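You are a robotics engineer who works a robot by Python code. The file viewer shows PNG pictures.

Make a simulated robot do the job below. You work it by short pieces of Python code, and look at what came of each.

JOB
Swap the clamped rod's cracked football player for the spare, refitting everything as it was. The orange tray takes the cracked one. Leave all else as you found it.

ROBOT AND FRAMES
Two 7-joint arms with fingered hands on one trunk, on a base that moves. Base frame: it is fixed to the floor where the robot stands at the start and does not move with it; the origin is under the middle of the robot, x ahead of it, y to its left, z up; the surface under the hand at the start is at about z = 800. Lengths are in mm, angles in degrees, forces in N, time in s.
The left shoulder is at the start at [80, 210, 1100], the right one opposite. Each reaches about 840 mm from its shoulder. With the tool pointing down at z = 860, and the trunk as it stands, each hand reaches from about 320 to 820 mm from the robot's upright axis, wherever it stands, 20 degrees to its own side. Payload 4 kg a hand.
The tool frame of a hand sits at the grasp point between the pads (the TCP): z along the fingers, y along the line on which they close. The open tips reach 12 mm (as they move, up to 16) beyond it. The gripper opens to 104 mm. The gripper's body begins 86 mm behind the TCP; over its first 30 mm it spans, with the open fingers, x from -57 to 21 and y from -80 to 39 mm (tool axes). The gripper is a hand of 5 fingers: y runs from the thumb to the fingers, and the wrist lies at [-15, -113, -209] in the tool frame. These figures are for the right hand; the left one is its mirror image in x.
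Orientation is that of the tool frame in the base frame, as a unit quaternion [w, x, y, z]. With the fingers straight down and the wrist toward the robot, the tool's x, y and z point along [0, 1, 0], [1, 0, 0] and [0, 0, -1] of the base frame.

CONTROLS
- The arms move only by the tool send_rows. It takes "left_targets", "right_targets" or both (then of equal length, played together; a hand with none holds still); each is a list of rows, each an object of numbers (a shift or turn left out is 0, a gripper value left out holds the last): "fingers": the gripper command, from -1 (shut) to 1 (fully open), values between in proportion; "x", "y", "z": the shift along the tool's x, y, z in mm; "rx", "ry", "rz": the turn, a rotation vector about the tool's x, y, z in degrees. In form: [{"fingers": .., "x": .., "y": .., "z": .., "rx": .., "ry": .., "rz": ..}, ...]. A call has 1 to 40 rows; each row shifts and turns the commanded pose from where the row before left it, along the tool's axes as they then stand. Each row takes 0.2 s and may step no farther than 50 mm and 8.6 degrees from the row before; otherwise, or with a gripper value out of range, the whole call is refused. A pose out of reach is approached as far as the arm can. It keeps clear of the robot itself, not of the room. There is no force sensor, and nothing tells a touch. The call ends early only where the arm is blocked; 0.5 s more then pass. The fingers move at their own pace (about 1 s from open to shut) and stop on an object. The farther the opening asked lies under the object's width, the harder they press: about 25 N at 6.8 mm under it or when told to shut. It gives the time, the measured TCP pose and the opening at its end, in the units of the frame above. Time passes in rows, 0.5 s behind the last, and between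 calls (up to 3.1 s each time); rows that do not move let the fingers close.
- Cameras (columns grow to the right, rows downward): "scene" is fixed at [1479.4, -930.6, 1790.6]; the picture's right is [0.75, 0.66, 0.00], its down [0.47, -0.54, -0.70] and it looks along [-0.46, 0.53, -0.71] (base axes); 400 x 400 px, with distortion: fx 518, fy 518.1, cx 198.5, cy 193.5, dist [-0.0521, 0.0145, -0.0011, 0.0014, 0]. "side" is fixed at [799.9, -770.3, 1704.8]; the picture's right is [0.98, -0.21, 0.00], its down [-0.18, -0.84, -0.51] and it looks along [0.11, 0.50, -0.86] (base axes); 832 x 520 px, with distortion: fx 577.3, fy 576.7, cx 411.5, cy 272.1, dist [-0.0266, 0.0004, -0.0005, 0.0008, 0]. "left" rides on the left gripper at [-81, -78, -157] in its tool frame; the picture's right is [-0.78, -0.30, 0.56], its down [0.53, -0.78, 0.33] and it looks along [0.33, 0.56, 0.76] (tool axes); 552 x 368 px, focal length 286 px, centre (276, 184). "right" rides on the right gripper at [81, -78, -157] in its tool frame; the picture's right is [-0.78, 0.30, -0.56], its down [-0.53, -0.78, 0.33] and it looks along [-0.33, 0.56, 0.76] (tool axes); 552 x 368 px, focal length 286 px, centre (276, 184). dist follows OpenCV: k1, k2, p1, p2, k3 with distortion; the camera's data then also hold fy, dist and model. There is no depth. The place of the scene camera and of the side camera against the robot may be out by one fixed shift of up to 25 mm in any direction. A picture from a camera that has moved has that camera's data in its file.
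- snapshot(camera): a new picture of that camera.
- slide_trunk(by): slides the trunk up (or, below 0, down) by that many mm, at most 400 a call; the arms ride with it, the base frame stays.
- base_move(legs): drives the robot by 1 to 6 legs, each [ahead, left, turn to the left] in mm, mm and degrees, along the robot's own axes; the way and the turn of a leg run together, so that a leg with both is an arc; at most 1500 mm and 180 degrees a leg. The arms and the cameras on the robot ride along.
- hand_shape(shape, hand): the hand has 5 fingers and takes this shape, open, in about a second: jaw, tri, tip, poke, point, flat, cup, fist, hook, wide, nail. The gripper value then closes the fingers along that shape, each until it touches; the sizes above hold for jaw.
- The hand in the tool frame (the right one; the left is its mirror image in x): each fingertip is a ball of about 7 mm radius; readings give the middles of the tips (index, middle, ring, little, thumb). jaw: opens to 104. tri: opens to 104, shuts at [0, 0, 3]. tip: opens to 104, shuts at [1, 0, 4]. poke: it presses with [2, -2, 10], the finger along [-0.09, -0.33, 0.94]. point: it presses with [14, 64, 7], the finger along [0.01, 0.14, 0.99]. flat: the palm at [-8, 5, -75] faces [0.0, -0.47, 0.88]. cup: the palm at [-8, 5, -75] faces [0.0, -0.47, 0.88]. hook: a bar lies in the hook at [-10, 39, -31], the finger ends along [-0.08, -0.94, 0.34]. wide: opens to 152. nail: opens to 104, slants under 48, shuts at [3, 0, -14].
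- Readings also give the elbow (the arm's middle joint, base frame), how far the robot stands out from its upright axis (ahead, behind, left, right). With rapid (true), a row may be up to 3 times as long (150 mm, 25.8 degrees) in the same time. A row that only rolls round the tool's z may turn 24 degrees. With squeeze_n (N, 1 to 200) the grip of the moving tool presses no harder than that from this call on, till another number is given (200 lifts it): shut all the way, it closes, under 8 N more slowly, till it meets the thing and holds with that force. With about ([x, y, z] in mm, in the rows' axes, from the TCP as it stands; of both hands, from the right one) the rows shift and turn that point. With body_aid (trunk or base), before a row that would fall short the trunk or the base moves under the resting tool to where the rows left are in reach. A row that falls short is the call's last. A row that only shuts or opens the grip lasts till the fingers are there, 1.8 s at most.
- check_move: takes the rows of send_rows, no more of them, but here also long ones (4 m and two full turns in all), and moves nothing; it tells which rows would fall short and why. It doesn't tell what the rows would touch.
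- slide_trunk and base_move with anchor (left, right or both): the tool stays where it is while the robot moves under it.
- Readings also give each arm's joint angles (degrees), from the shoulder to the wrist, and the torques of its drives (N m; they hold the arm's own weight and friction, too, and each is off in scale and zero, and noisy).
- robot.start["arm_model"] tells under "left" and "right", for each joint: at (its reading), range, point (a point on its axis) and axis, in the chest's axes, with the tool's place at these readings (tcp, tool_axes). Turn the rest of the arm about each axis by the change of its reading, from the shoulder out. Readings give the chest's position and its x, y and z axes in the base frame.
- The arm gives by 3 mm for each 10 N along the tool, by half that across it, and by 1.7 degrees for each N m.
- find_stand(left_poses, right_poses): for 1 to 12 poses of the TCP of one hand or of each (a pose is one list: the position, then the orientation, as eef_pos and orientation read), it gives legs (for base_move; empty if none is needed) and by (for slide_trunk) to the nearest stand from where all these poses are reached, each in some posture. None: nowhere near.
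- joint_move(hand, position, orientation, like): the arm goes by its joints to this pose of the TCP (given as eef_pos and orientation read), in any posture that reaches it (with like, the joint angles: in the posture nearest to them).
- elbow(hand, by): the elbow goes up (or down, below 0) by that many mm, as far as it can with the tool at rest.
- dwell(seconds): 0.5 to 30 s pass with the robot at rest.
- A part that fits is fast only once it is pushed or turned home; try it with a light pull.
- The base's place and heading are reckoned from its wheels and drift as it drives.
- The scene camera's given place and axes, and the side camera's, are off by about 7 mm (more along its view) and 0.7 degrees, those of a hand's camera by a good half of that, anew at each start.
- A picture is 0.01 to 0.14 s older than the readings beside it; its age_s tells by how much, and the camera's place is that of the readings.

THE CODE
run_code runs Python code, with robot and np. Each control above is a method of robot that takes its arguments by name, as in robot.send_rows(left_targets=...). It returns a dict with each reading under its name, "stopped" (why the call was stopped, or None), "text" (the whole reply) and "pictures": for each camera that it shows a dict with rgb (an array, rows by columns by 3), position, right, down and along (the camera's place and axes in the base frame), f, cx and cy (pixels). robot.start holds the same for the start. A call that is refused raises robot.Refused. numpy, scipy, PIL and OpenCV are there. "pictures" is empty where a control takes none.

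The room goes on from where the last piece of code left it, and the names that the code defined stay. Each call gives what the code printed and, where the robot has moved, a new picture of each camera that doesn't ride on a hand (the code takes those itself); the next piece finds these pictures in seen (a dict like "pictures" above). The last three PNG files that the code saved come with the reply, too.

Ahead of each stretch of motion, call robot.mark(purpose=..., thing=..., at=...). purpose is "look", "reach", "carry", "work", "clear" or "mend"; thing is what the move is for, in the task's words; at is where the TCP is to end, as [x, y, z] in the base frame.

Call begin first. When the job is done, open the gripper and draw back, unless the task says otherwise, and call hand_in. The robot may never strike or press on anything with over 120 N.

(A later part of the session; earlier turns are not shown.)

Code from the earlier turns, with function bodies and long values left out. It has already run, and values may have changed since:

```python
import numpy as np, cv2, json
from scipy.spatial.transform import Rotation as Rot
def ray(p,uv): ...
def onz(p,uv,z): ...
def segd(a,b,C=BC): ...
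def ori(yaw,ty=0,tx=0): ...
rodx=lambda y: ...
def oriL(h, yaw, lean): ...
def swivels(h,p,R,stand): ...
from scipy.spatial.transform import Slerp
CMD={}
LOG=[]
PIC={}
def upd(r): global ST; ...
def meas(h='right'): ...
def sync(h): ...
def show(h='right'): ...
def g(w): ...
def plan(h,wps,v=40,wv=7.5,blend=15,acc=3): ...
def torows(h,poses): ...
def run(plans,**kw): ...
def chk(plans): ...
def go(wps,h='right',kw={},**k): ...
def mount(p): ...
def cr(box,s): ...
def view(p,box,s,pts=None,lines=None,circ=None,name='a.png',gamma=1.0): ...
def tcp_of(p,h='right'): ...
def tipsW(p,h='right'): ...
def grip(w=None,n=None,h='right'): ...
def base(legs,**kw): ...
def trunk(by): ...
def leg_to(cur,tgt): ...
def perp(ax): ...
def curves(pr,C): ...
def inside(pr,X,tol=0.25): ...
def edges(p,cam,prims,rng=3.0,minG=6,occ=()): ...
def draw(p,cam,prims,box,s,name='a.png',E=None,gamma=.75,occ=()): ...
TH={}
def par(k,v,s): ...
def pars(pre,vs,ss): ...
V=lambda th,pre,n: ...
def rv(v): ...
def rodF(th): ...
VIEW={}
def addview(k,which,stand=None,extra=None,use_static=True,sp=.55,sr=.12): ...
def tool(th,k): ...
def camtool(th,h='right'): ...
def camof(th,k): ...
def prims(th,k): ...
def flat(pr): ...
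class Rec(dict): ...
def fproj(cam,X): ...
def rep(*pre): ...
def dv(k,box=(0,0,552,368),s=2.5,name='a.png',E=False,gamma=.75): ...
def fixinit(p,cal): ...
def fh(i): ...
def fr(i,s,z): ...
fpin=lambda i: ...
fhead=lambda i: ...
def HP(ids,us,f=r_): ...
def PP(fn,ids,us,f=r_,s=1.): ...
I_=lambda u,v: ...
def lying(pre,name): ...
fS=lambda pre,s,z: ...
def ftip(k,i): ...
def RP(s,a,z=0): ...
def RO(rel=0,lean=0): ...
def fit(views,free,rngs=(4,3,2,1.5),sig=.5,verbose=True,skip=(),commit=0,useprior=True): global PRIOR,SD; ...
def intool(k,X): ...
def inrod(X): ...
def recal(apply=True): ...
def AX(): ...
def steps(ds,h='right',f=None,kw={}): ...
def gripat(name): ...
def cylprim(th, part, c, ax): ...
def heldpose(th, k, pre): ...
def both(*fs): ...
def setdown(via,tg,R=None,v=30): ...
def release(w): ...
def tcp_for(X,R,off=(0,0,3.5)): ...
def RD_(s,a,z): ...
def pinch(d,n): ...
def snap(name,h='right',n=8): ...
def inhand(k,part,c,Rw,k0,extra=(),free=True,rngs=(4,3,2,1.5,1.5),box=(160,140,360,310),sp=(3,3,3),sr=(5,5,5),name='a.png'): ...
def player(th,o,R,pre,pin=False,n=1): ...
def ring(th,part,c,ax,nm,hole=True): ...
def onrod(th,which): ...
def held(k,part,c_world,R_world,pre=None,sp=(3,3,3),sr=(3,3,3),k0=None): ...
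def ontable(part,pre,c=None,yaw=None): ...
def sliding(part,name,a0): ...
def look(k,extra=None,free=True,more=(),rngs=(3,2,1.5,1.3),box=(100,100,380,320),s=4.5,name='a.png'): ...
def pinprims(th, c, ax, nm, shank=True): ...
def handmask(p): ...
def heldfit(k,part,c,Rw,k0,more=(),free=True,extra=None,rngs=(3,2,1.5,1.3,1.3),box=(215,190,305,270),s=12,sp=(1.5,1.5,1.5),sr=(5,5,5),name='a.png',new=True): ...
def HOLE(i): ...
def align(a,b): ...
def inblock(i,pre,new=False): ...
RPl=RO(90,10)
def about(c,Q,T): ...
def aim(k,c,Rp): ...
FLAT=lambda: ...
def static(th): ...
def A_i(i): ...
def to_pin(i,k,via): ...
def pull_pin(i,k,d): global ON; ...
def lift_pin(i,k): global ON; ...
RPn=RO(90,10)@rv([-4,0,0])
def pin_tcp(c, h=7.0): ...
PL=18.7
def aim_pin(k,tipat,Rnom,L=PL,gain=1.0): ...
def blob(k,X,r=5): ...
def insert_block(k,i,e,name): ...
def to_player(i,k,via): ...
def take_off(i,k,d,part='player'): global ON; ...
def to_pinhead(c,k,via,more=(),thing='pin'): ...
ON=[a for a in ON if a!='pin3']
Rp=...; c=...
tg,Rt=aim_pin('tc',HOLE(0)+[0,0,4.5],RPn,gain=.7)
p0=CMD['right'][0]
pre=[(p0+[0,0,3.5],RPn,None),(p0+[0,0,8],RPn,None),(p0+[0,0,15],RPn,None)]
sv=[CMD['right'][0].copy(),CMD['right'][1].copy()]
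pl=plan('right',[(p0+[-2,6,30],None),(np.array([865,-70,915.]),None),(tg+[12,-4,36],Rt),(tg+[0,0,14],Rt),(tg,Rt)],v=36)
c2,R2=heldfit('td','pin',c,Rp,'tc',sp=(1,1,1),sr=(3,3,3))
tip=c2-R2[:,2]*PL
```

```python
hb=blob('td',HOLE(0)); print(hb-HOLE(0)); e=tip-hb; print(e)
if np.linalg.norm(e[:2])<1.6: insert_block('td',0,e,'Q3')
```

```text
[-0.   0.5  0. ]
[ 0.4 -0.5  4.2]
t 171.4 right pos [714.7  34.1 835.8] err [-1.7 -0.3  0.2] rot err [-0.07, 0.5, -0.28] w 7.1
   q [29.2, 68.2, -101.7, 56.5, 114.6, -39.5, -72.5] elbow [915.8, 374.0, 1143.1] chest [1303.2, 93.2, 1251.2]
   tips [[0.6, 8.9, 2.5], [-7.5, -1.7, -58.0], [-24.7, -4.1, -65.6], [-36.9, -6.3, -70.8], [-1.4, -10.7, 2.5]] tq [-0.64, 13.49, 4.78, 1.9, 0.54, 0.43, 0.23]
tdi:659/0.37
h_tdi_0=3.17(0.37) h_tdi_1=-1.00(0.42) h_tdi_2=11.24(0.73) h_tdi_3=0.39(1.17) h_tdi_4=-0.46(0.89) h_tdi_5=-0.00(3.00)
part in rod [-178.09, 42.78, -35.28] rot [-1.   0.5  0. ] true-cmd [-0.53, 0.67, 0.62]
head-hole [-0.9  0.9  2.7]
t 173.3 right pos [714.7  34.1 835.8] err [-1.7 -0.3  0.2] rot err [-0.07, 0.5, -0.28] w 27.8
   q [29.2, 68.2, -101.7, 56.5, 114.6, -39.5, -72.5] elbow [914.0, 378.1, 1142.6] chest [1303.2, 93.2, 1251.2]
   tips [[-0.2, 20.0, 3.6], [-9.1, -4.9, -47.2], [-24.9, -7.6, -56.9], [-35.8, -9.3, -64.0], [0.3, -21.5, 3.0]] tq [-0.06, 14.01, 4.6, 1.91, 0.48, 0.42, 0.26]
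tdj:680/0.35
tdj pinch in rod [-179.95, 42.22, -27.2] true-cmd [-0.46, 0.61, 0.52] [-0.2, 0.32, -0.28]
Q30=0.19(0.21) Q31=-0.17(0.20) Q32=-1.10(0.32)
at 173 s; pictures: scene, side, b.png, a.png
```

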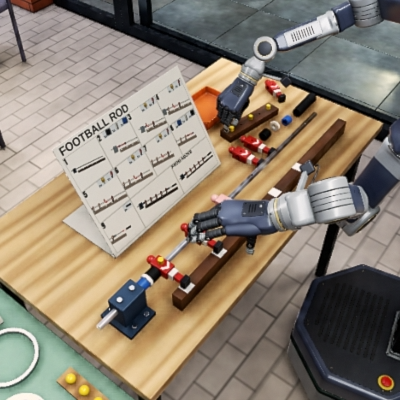

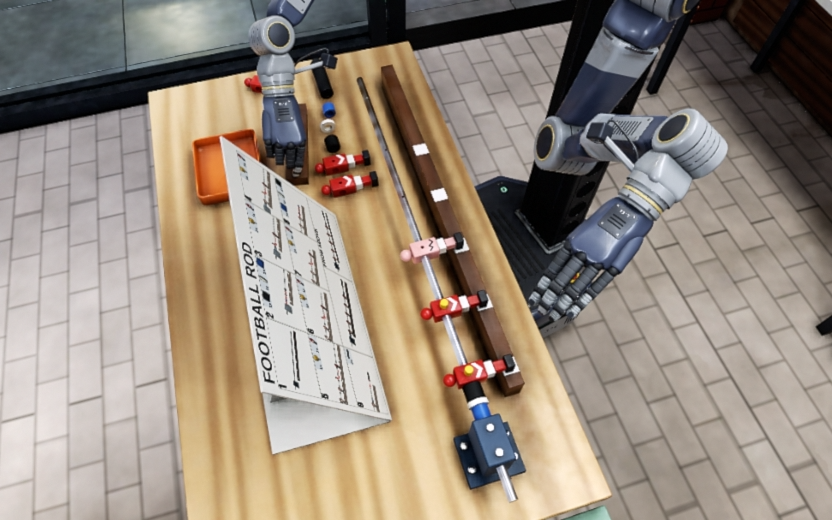

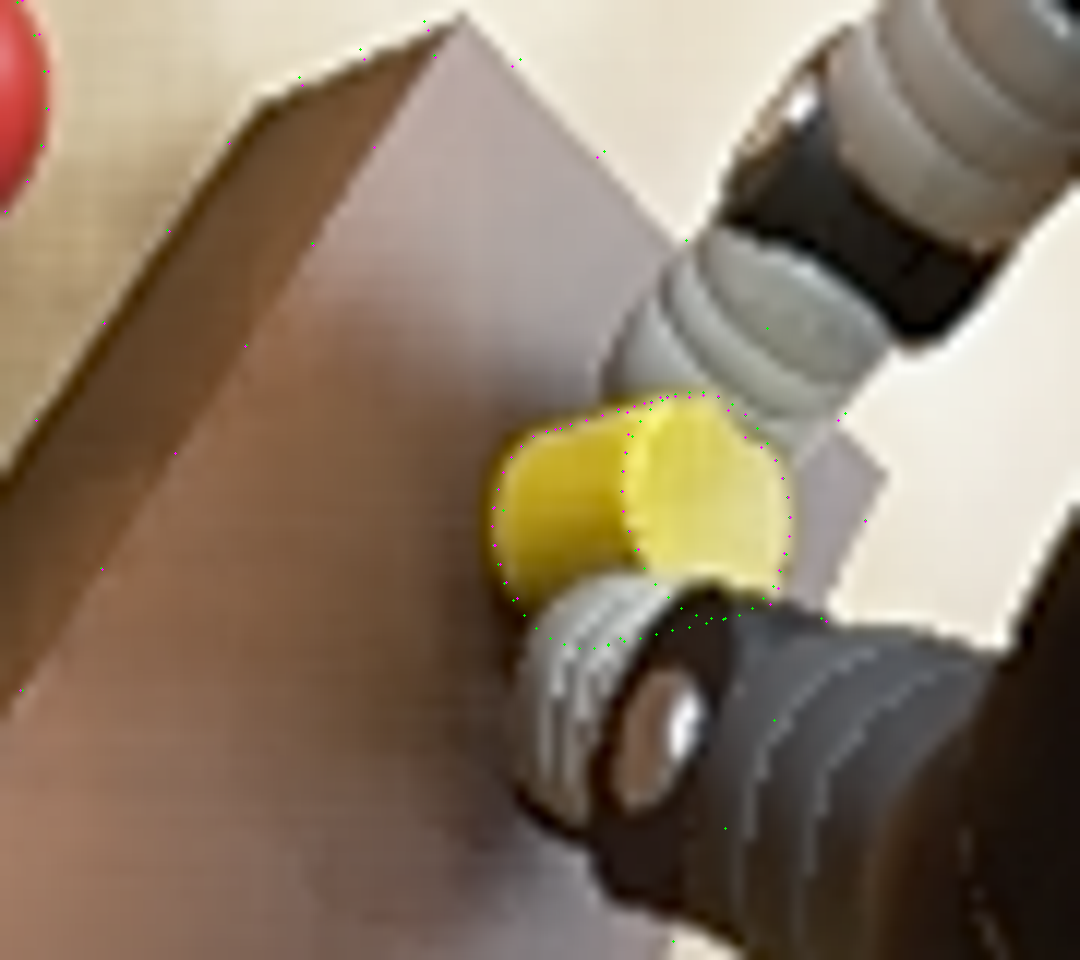

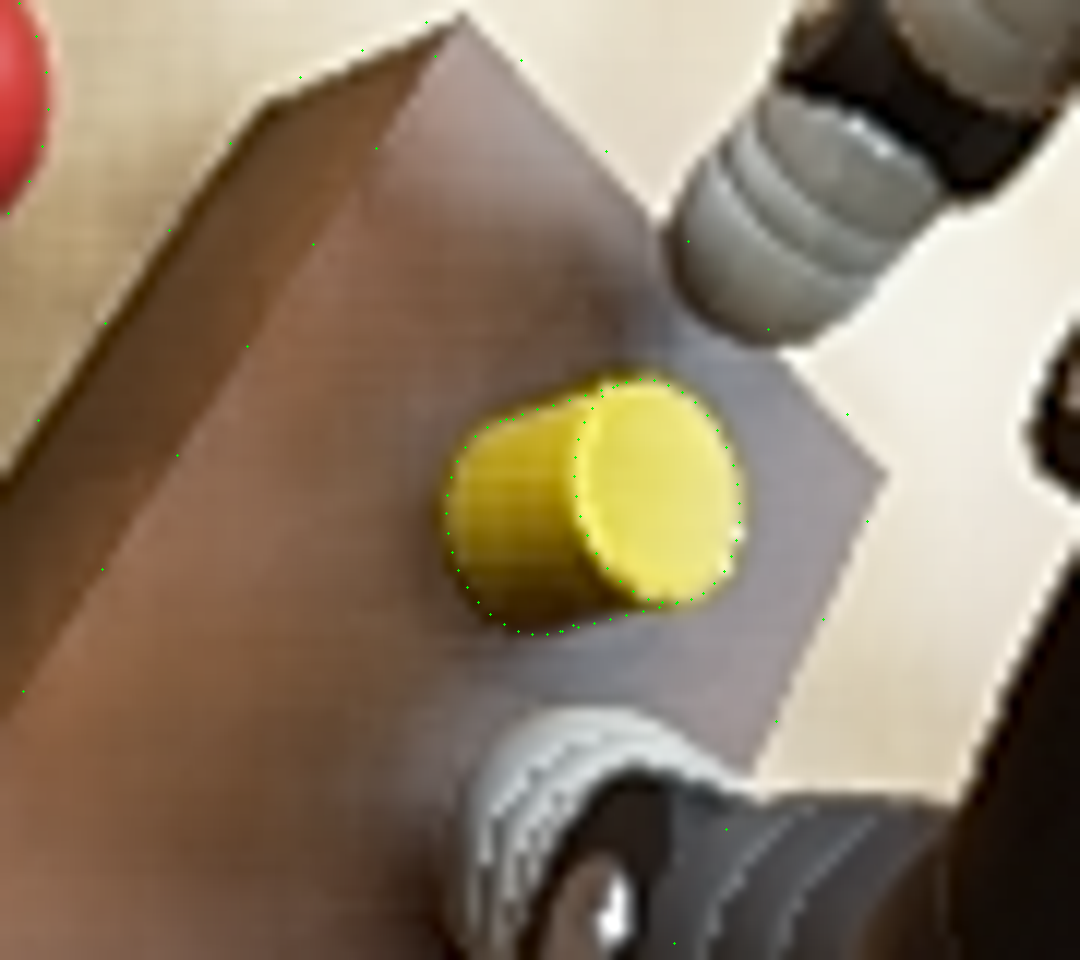

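```python
print('da3' in TH, TH.get('da3'),TH.get('dr3'), ON)
p0=CMD['right'][0]
d=to_player(3,'u',[(p0+[2,0,22],None,30),(p0+[25,-5,55],RPl,40),(np.array([870,-70,918.]),RPl,44)])
print(d)
```

```text
True 0.2823824570358542 0.02434310433284292 ['P1', 'P2', 'P3', 'pin1', 'pin2']
t 176.5 right pos [ 922.1 -241.7  884.1] err [-0.1 -1.1 -2.1] rot err [0.03, 0.1, 0.07] w 43.6
   q [-18.5, 86.1, -119.8, 61.7, 82.1, -25.7, 11.5] elbow [912.7, 136.7, 1238.3] chest [1304.0, 92.3, 1248.3]
   tips [[-0.4, 28.6, 3.6], [-9.1, -3.8, -47.0], [-24.9, -7.6, -56.9], [-36.2, -8.7, -62.0], [-0.8, -29.4, 2.9]] tq [-0.13, 15.69, 4.2, -0.4, -0.24, 0.92, 0.28]
ua:532/0.19
ua pinch in rod [18.3, -238.86, 21.82] true-cmd [0.0, 0.14, -0.98] [-0.05, 0.07, -0.11]
da3=1.24(0.15) dr3=0.73(0.26)
[ -0.    1.1 -21. ]
t 178.5 right pos [ 921.9 -239.5  865.3] err [-0.3 -0.   0.1] rot err [-0.08, 0.1, 0.08] w 43.6
   q [-18.7, 83.5, -120.2, 60.2, 80.1, -24.2, 11.8] elbow [915.8, 137.9, 1223.5] chest [1303.9, 92.3, 1248.3]
   tips [[-0.4, 28.6, 3.6], [-9.1, -3.8, -47.0], [-24.9, -7.6, -56.9], [-36.2, -8.7, -62.0], [-0.8, -29.4, 2.9]] tq [-0.09, 15.66, 4.04, -0.26, -0.17, 0.84, 0.19]
ub:495/0.21
ub pinch in rod [17.63, -236.37, 2.49] true-cmd [-0.66, 1.52, 0.71] [-0.14, 0.09, -0.07]
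da3=1.83(0.16) dr3=0.23(0.19)
[ 0.7 -0.8 -1.7]
at 179 s; pictures: scene, side, a.png
```

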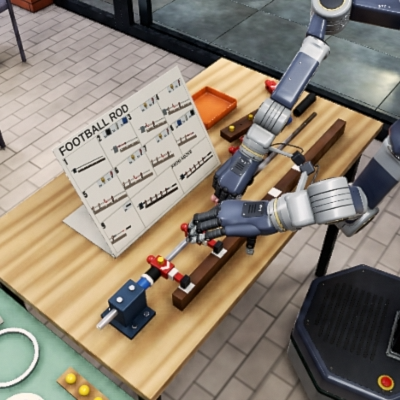

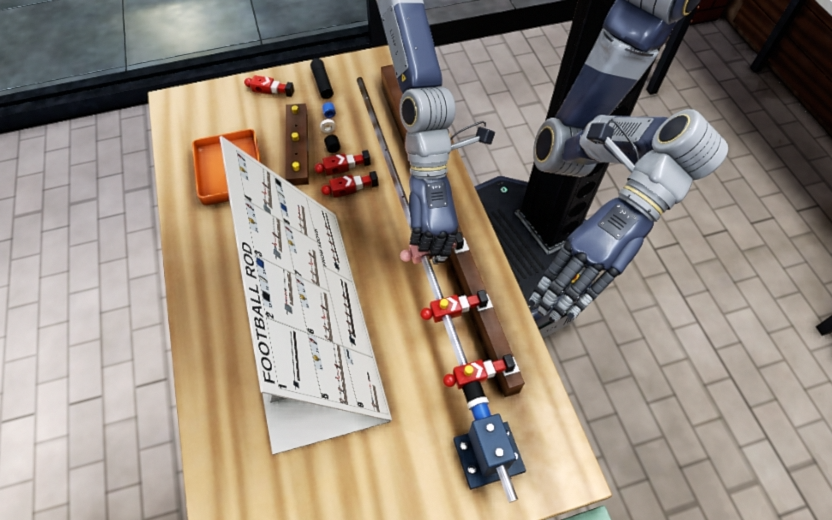

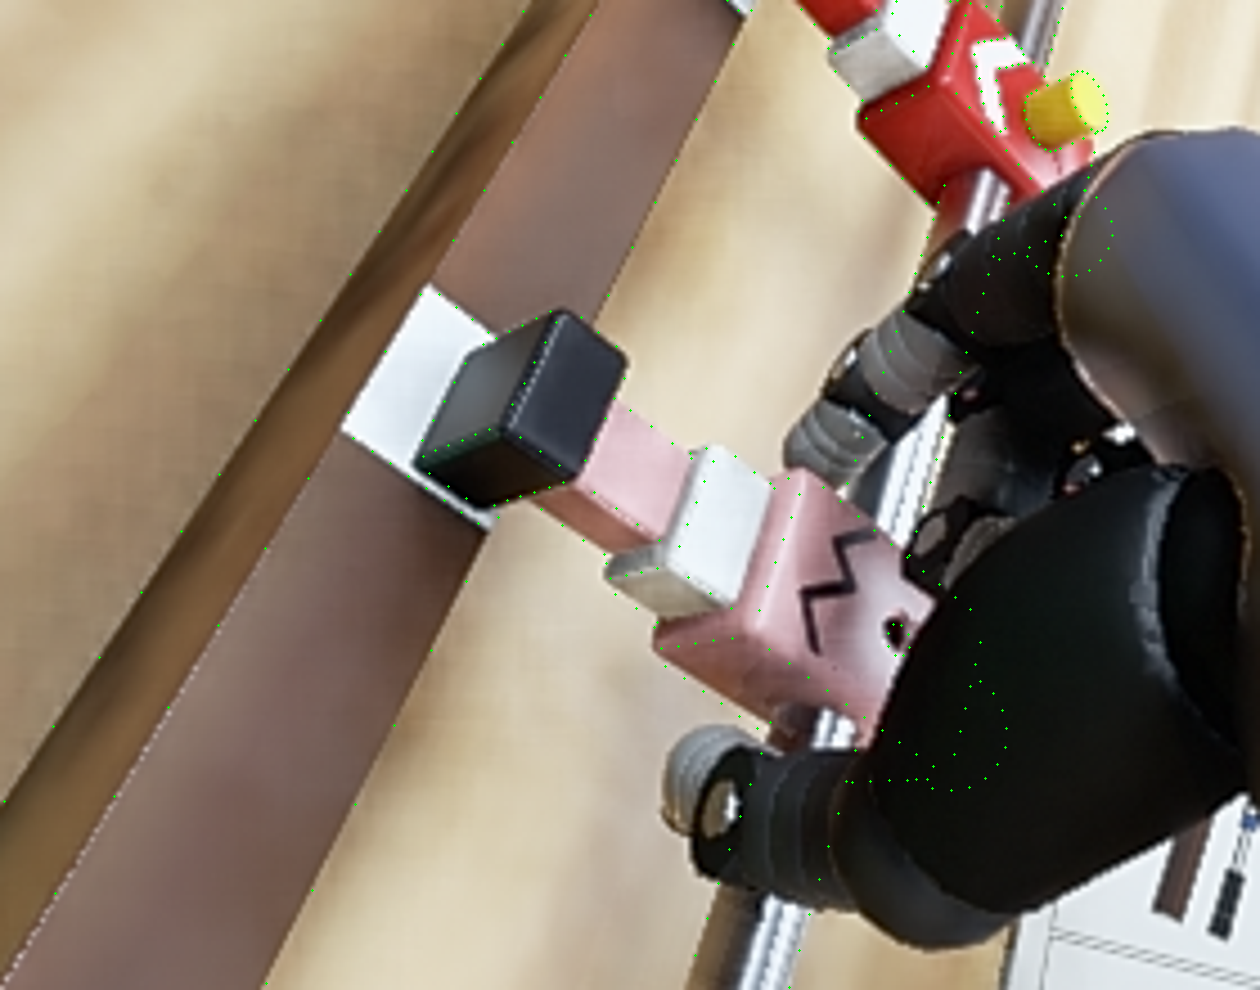

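```python
c,Rp=take_off(3,'u',d,part='cracked')
view(PIC['ud'],(0,0,552,368),2.4,name='c.png',gamma=.8)
```

```text
t 180.2 right pos [ 922.  -240.9  864. ] err [-0.9 -0.6  0.5] rot err [-0.08, 0.21, 0.08] w 27.5
   q [-18.9, 83.3, -120.2, 59.8, 80.0, -24.2, 11.9] elbow [918.5, 137.7, 1223.6] chest [1303.8, 92.3, 1248.3]
   tips [[1.0, 19.0, 4.4], [-8.6, -3.4, -53.3], [-25.4, -6.8, -59.1], [-35.4, -7.4, -66.8], [-0.1, -20.0, 2.2]] tq [-0.41, 15.17, 4.66, -0.41, -0.07, 0.86, 0.32]
uc:554/0.21
h_uc_0=-17.36(0.14) h_uc_1=0.84(0.32) h_uc_2=7.74(0.55) h_uc_3=1.18(0.74) h_uc_4=-0.03(0.28) h_uc_5=1.65(0.21)
part in rod [0.21, -238.25, 0.02] rot [ 1.1 -0.2  1.5] true-cmd [-0.91, 1.24, 1.05]
t 187.0 right pos [908.6 247.9 864.1] err [-0.2  1.4  0.4] rot err [-0.23, 0.29, -0.14] w 27.3
   q [91.3, 68.8, -116.8, 108.3, 92.6, -47.1, -71.6] elbow [1139.1, 560.4, 1147.6] chest [1303.7, 93.6, 1249.2]
   tips [[1.0, 19.0, 4.4], [-9.1, -3.6, -57.8], [-24.6, -3.5, -66.0], [-36.8, -6.1, -71.2], [0.7, -20.4, 3.0]] tq [-0.91, 7.81, 4.04, 4.18, 0.48, 0.59, 0.24]
ud:641/0.21
h_ud_0=-17.11(0.14) h_ud_1=0.29(0.33) h_ud_2=8.34(0.52) h_ud_3=-0.95(0.75) h_ud_4=-0.66(0.28) h_ud_5=-1.72(0.22)
part in rod [1.54, 249.04, -1.09] rot [ 0.2 -1.7 -0.2] true-cmd [0.26, 0.99, 0.52]
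at 187 s; pictures: scene, side, b.png, a.png, c.png
```

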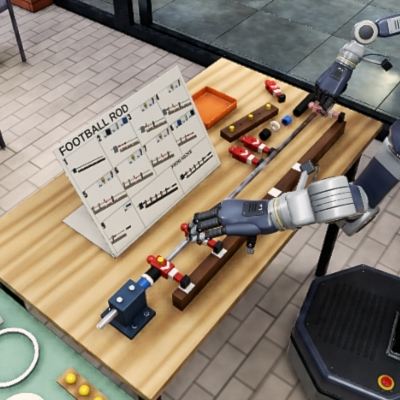

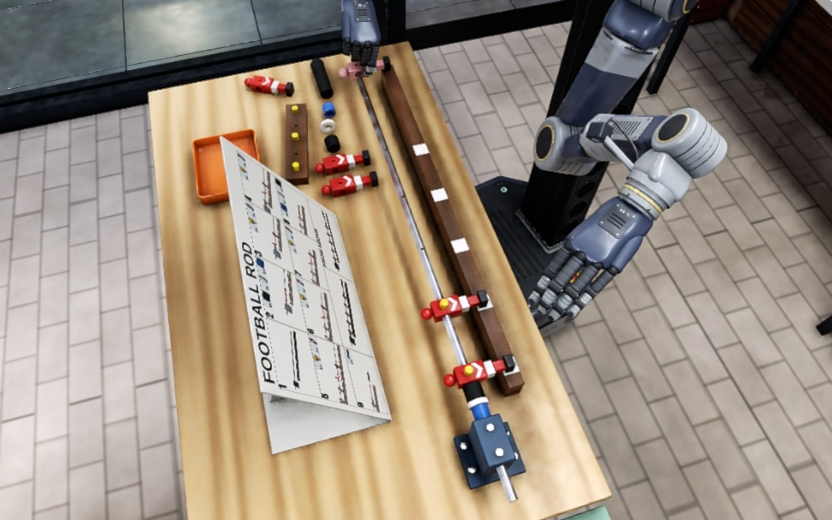

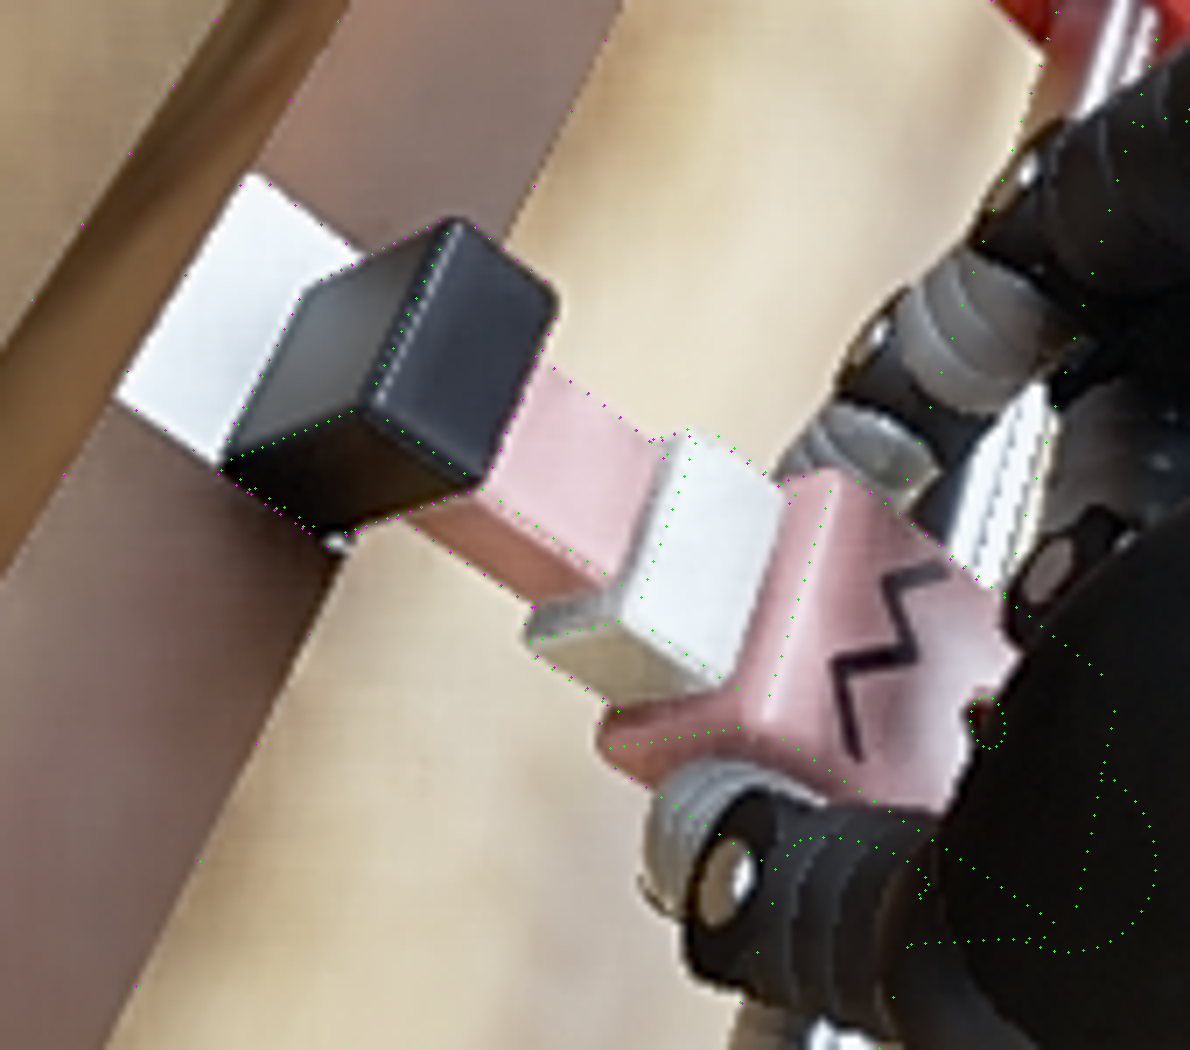

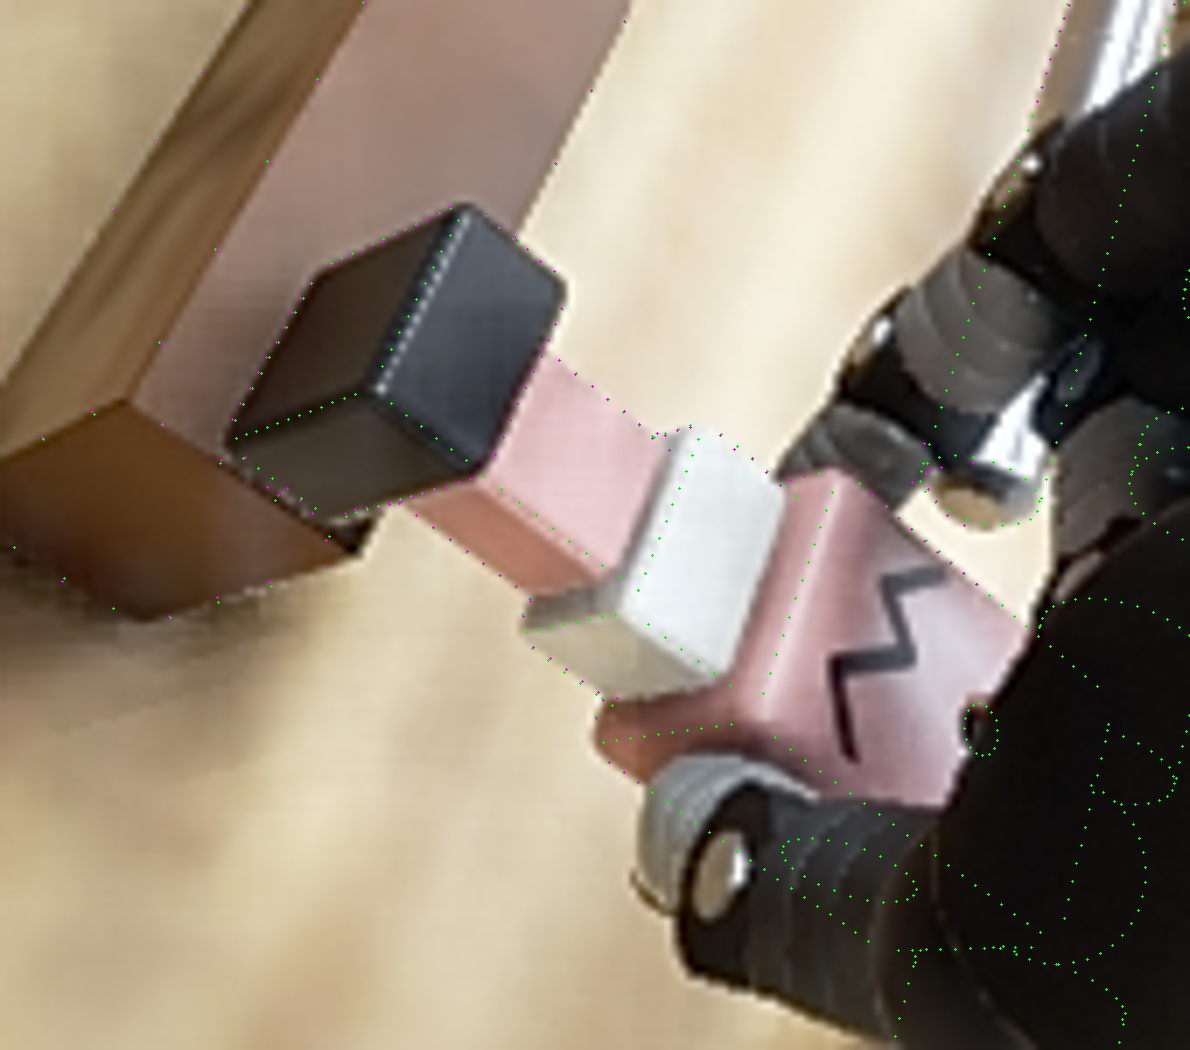

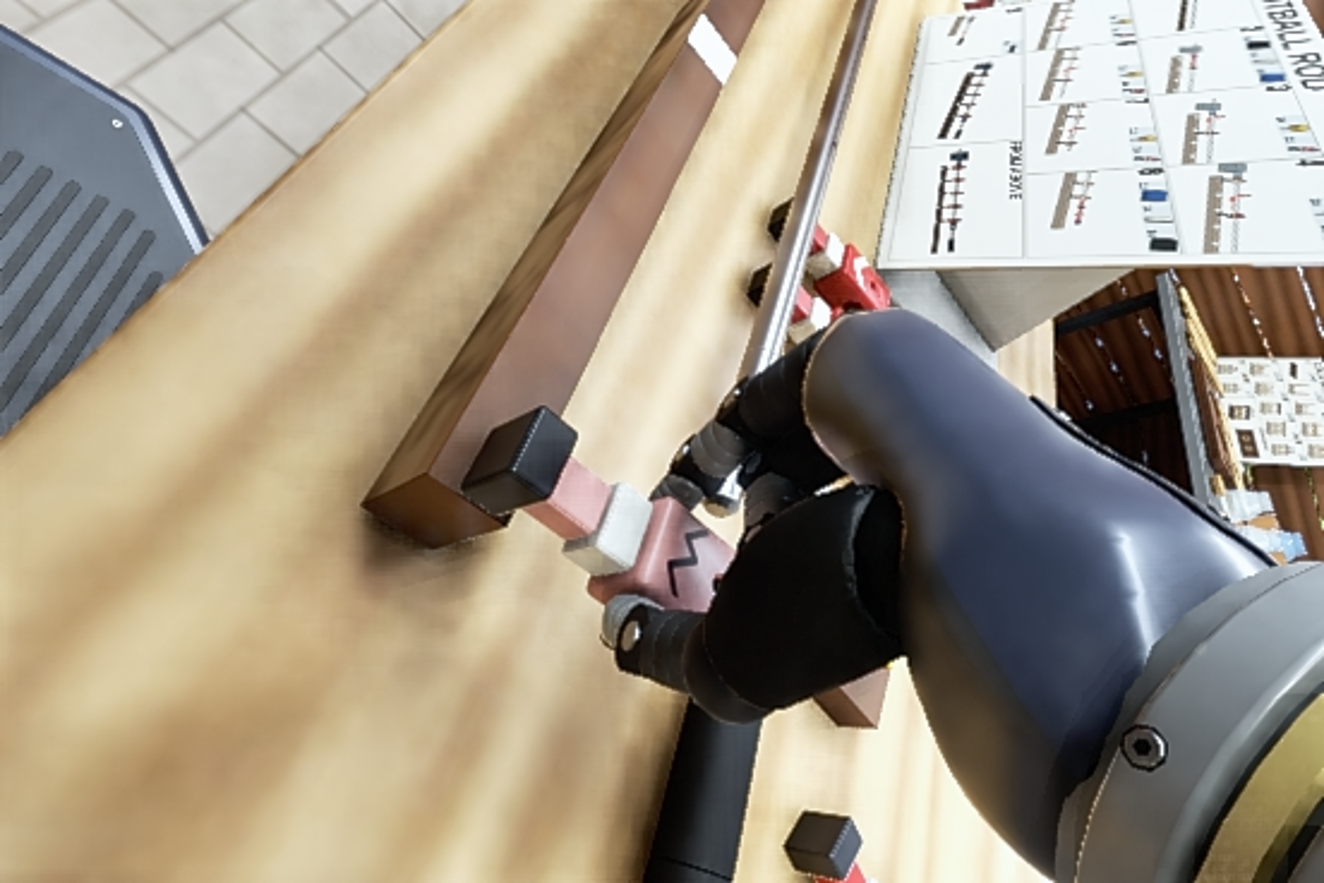

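```python
print(list(PIC.keys()))
def orange(p):
    im=p['rgb'].astype(float); r,g_,b=im[...,0],im[...,1],im[...,2]
    return (r>150)&(g_>0.3*r)&(g_<0.62*r)&(b<0.22*r)
for k in PIC:
    if k in VIEW:
        n=orange(PIC[k]).sum()
        if n>1500: print(k,n,VIEW[k]['stand'],end='; ')
```

```text
['R0', 'L0', 'sp1', 'sp1b', 'sp2', 'sp3', 'sp4', 'sp5', 'L1', 'sp6', 'sp7', 'w1', 'w2', 'L2', 'w3', 'L3', 'S0', 'C0', 'g1', 'L4', 'g2', 'g3', 'g4', 'g5', 'g6', 'g7', 'g8', 'b1', 'b2', 'b3', 'b4', 'b5', 'b6', 'b7', 'w4', 'w5', 'w6', 'w7', 'w8', 'w9', 'w10', 'k1', 'k2', 'k3', 'k4', 'k5', 'k6', 'p1', 'p2', 'p3', 'p4', 'p5', 'p6', 'p7', 'p8', 'p9', 'q1', 'q2', 'q3', 'q4', 'q5', 'q6', 'q7', 'ra', 'rb', 'rc', 'rd', 're', 'rf', 'rg', 'rh', 'rhi', 'rhj', 'sa', 'sb', 'sc', 'sd', 'se', 'sf', 'ta', 'tb', 'tc', 'td', 'tdi', 'tdj', 'ua', 'ub', 'uc', 'ud']
L0 1999 0; sp5 2204 1; L3 2627 None; g1 2290 None; g2 1535 None; b1 2490 None; b2 3026 None; b3 3111 None; b7 2338 None; w4 2959 None; w5 3033 None; w8 4061 None; w10 4056 None; k1 2732 None; k2 2735 None; k6 4861 None; rh 1931 None; rhi 1618 None; td 1547 None; tdi 1731 None; tdj 1598 None;
at 187 s; pictures: none, as the robot has not moved
```

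```python
view(PIC['k6'],(0,0,552,368),2.4,name='a.png',gamma=.9); view(PIC['w8'],(0,0,552,368),2.4,name='b.png',gamma=.9); view(PIC['L3'],(0,0,552,368),2.4,name='c.png',gamma=.9)
```

```text
at 187 s; pictures: a.png, b.png, c.png
```

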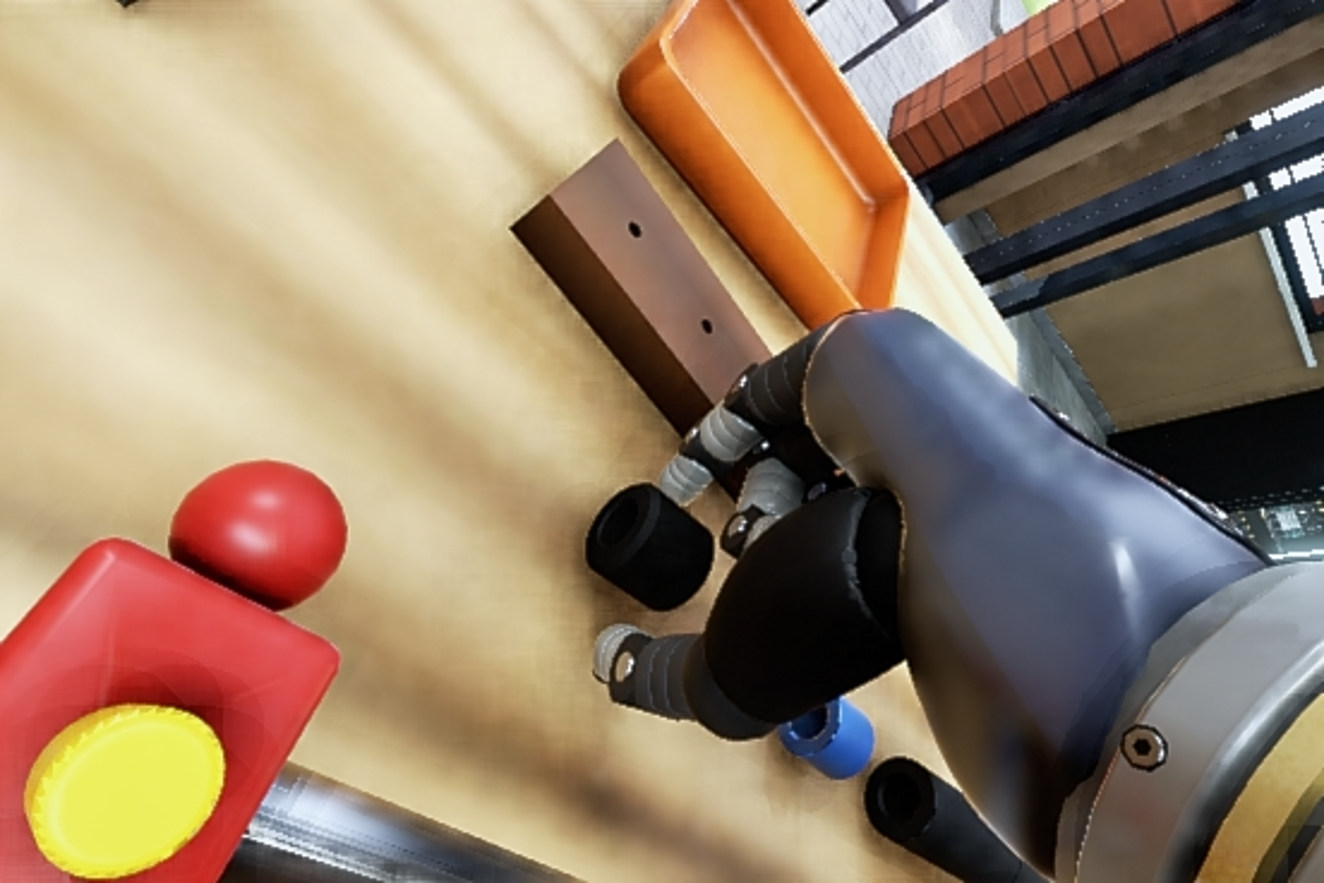

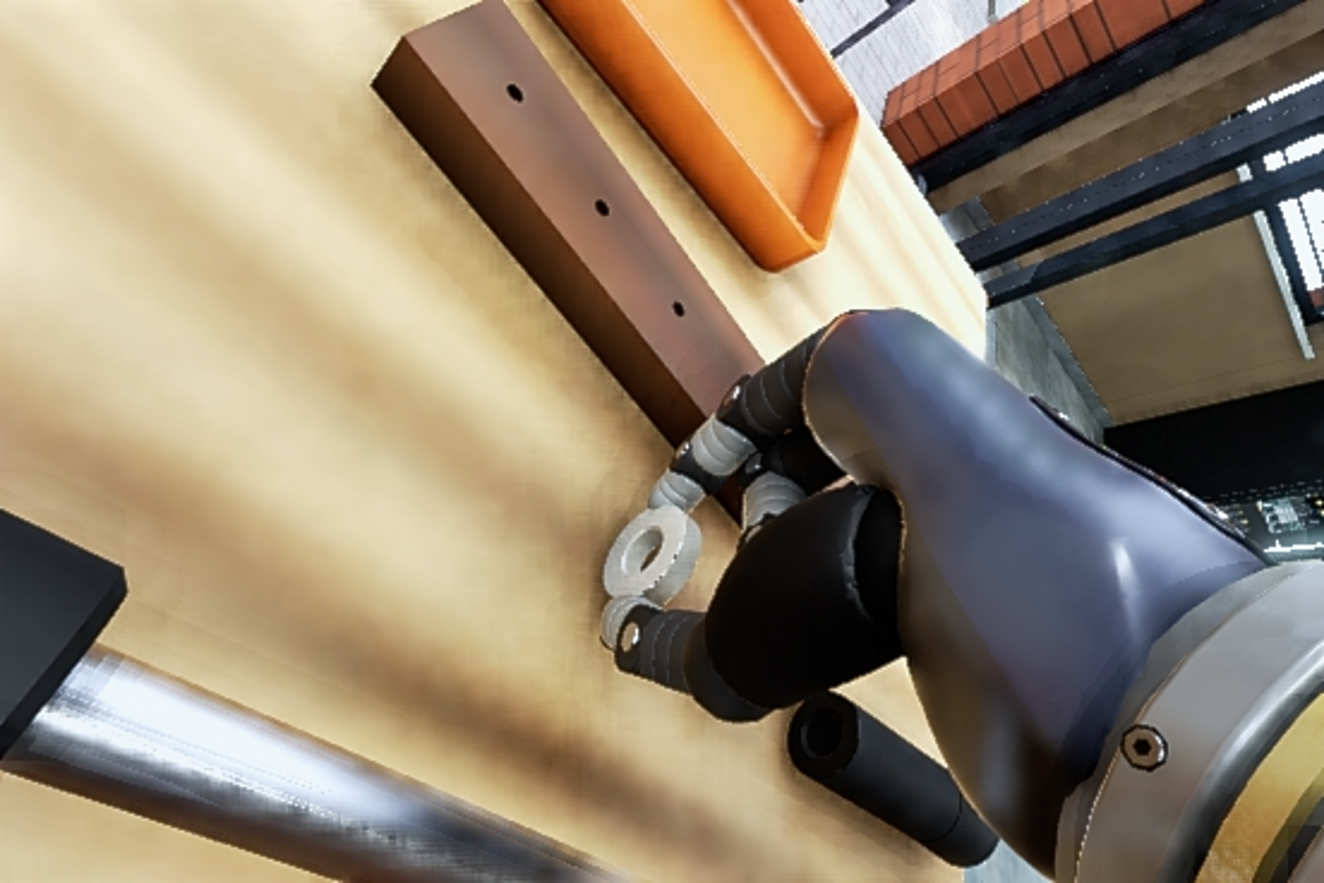

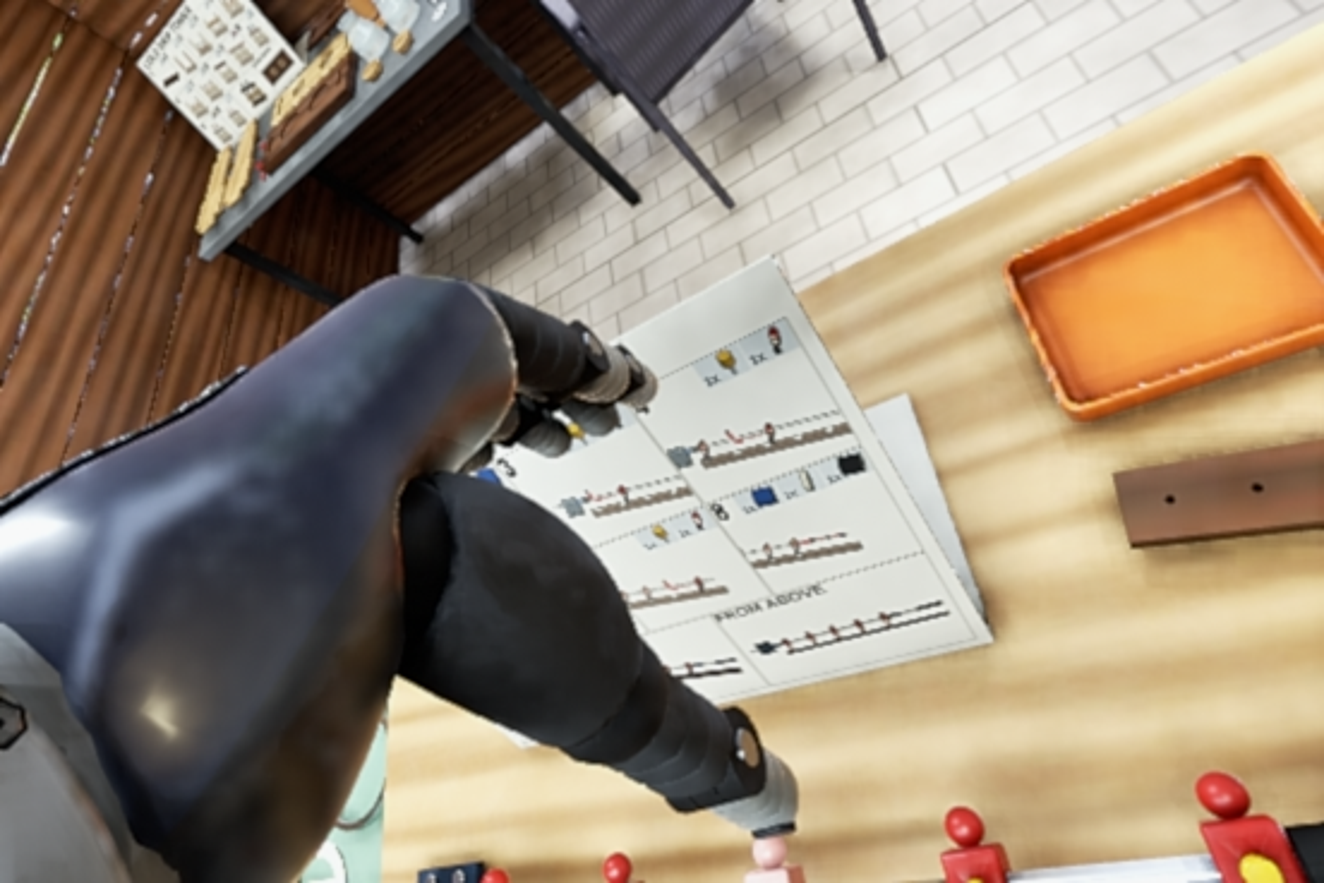

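```python
U=lambda x,y:np.array([x,y])/2.4-.5
def tri2(obs):
    A=np.zeros((3,3));b=np.zeros(3)
    for k,uv in obs:
        cam=camof(TH,k); d=ray(cam,uv); d=d/np.linalg.norm(d); M=np.eye(3)-np.outer(d,d); A+=M; b+=M@cam['position']
    return np.linalg.solve(A,b)
print('near -y rim corner',tri2([('k6',U(664,42)),('L3',U(1074,410))]))
print('far +y rim corner',tri2([('k6',U(909,188)),('w8',U(859,106)),('L3',U(1262,154))]))
print('far +y floor corner',tri2([('k6',U(872,208)),('w8',U(824,131)),('L3',U(1250,178))]))
for z in (825,):
    print([np.round(onz(camof(TH,'L3'),U(*u),z),0).tolist() for u in [(1074,410),(1006,268),(1262,154)]], onz(camof(TH,'w8'),U(820,249),z))
```

```text
near -y rim corner [649.6   7.  831.9]
far +y rim corner [527.6 156.8 830.4]
far +y floor corner [526.6 156.2 807.4]
[[647.0, 9.0, 825.0], [525.0, 7.0, 825.0], [524.0, 161.0, 825.0]] [638.6 163.  825. ]
at 187 s; pictures: none, as the robot has not moved
```

```python
Rw=rv([0,0,-62]); cw=np.array([588.5,83,803.5+12.9])-Rw@[18,0,0]
tg,Rt=aim('ud',cw,Rw); print(tg)
p0,R0=CMD['right']
Rm=Slerp([0,1],Rot.from_matrix([R0,Rt]))(.12).as_matrix()
wps=[(p0+[-25,2,32],Rm),(tg+[50,25,85],Rt),(tg+[0,0,50],Rt),(tg+[0,0,20],Rt)]
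r=chk({'right':plan('right',wps+[(tg,Rt)],v=36)})
if 'every row' in r['text']:
    robot.mark(purpose='carry',thing='cracked player: into the orange tray',at=tg.tolist())
    go(wps,v=36)
    c3,R3=heldfit('ue','cracked',c,Rp,'ud',box=(100,60,400,340),s=4,free=False)
    print(c3)
```

```text
[589.   82.8 821.3]
check: every row is in reach
right fingertips at the last pose, as now bent (base frame): [[572.0, 74.0, 818.0], [593.0, 83.0, 881.0], [588.0, 96.0, 892.0], [584.0, 106.0, 899.0], [607.0, 92.0, 819.0]]
t 190.7 right pos [588.9  84.8 841.1] err [-0.1  2.  -0.2] rot err [0.18, 0.02, 0.04] w 27.0
   q [18.1, 64.0, -83.9, 44.2, 42.6, -42.9, 22.4] elbow [911.4, 323.3, 1114.8] chest [1302.8, 92.9, 1249.7]
   tips [[1.0, 19.0, 4.4], [-9.1, -3.6, -57.8], [-24.6, -3.5, -66.0], [-36.8, -6.1, -71.2], [-0.5, -19.7, 3.4]] tq [-0.42, 16.17, 3.54, 2.89, -0.35, 0.72, 0.22]
ue:131/0.22
h_ue_0=-18.02(0.14) h_ue_1=1.31(0.32) h_ue_2=7.55(0.56) h_ue_3=1.46(0.68) h_ue_4=1.03(0.29) h_ue_5=3.09(0.20)
part in rod [-314.98, 112.15, -23.78] rot [  2.1   0.1 -60.7] true-cmd [-0.44, 1.69, -1.29]
[578.4 100.8 836.1]
at 191 s; pictures: scene, side, a.png
```

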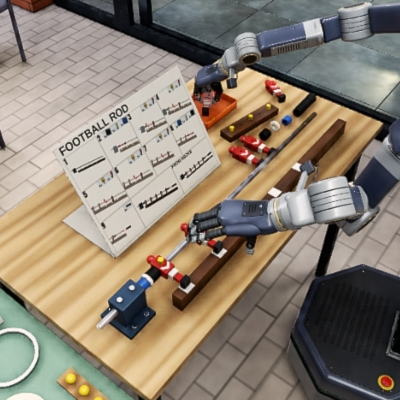

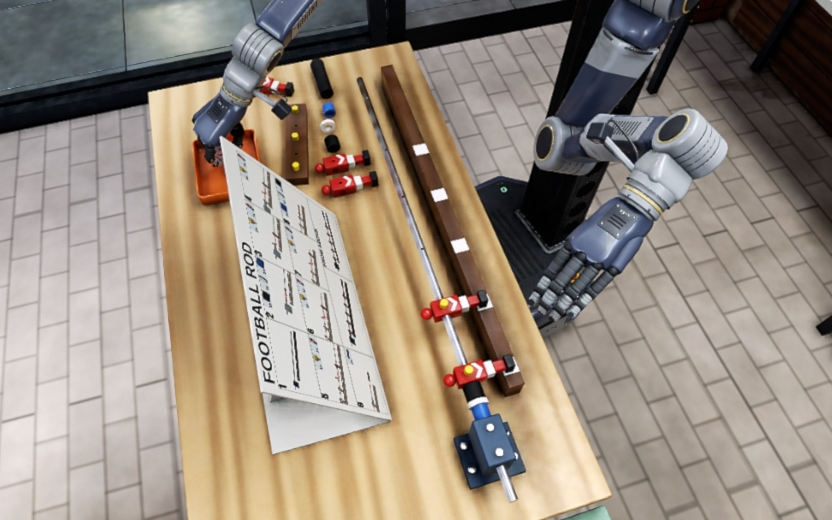

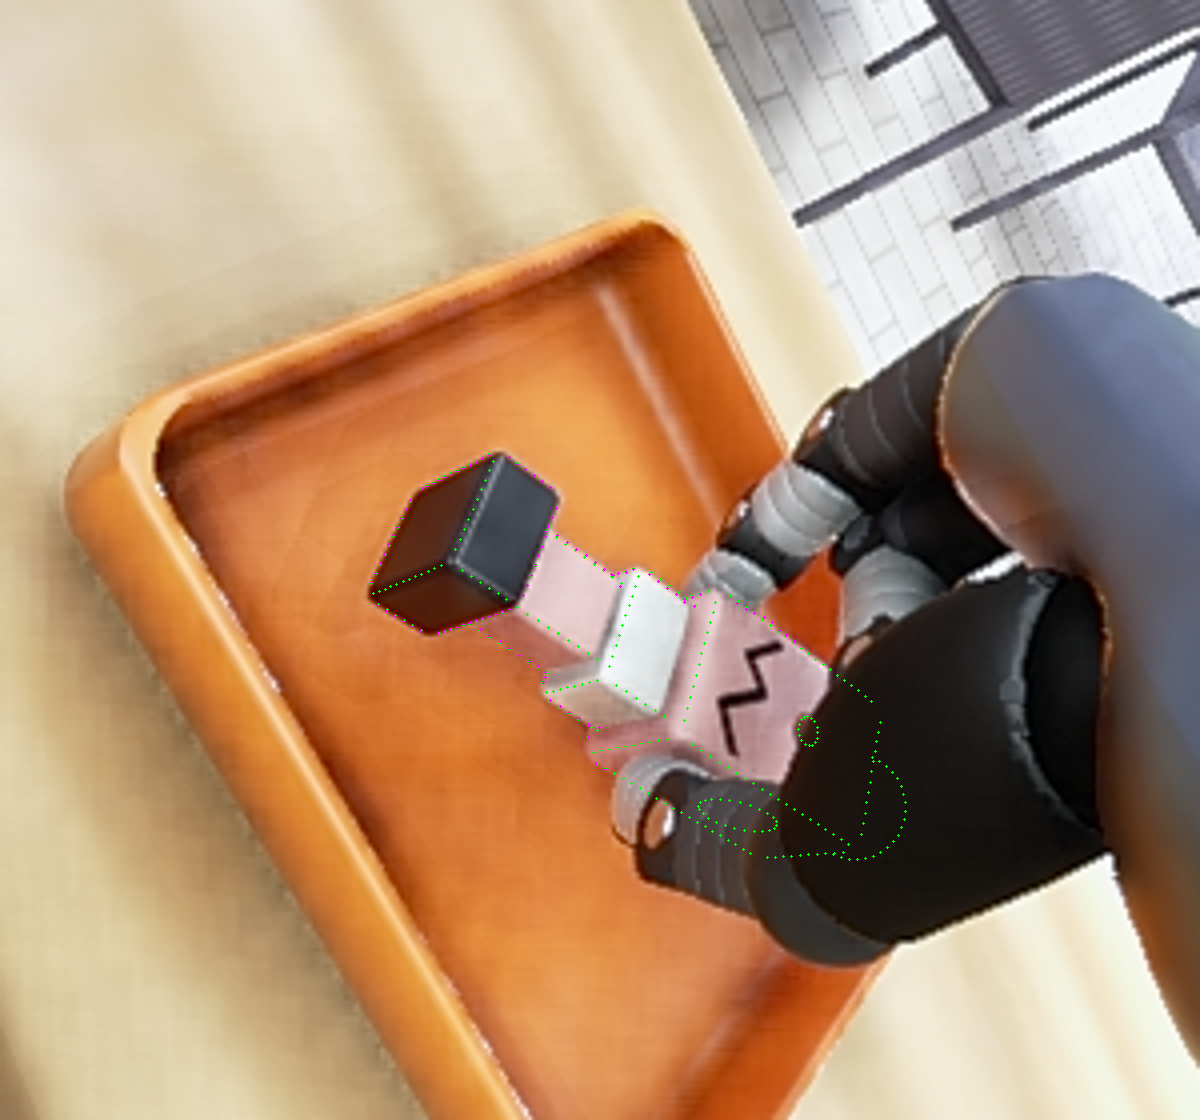

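```python
steps([[0,0,-5],[0,0,-6.5],[0,0,-4.5],[0,0,-2.5],[0,0,-1.2]])
release(44)
p=snap('uf'); view(p,(100,60,400,340),4,name='a.png',gamma=.8)
```

```text
t 192.1 right pos [588.2  82.7 823.1] err [-0.8 -0.1  1.5] rot err [0.33, 0.06, 0.03] w 27.0
   q [16.6, 63.3, -85.7, 41.1, 43.4, -40.0, 23.1] elbow [913.5, 316.4, 1107.6] chest [1303.7, 93.6, 1248.4]
   tips [[1.0, 19.0, 4.4], [-9.1, -3.6, -57.8], [-24.6, -3.5, -66.0], [-36.8, -6.1, -71.2], [0.5, -19.9, 2.6]] tq [-0.73, 14.94, 2.62, 3.03, -0.29, 0.69, 0.27]
t 194.0 right pos [588.4  82.5 823. ] err [-0.6 -0.3  1.4] rot err [0.33, 0.06, 0.03] w 44.4
   q [16.6, 63.3, -85.7, 41.1, 43.4, -40.0, 23.1] elbow [913.5, 316.4, 1107.6] chest [1303.8, 93.6, 1248.3]
   tips [[0.1, 28.4, 3.9], [-8.2, -4.0, -47.6], [-25.2, -7.4, -57.7], [-36.2, -8.0, -61.7], [0.8, -29.4, 3.2]] tq [-0.5, 15.86, 2.91, 2.73, -0.34, 0.67, 0.25]
at 194 s; pictures: scene, side, a.png
```

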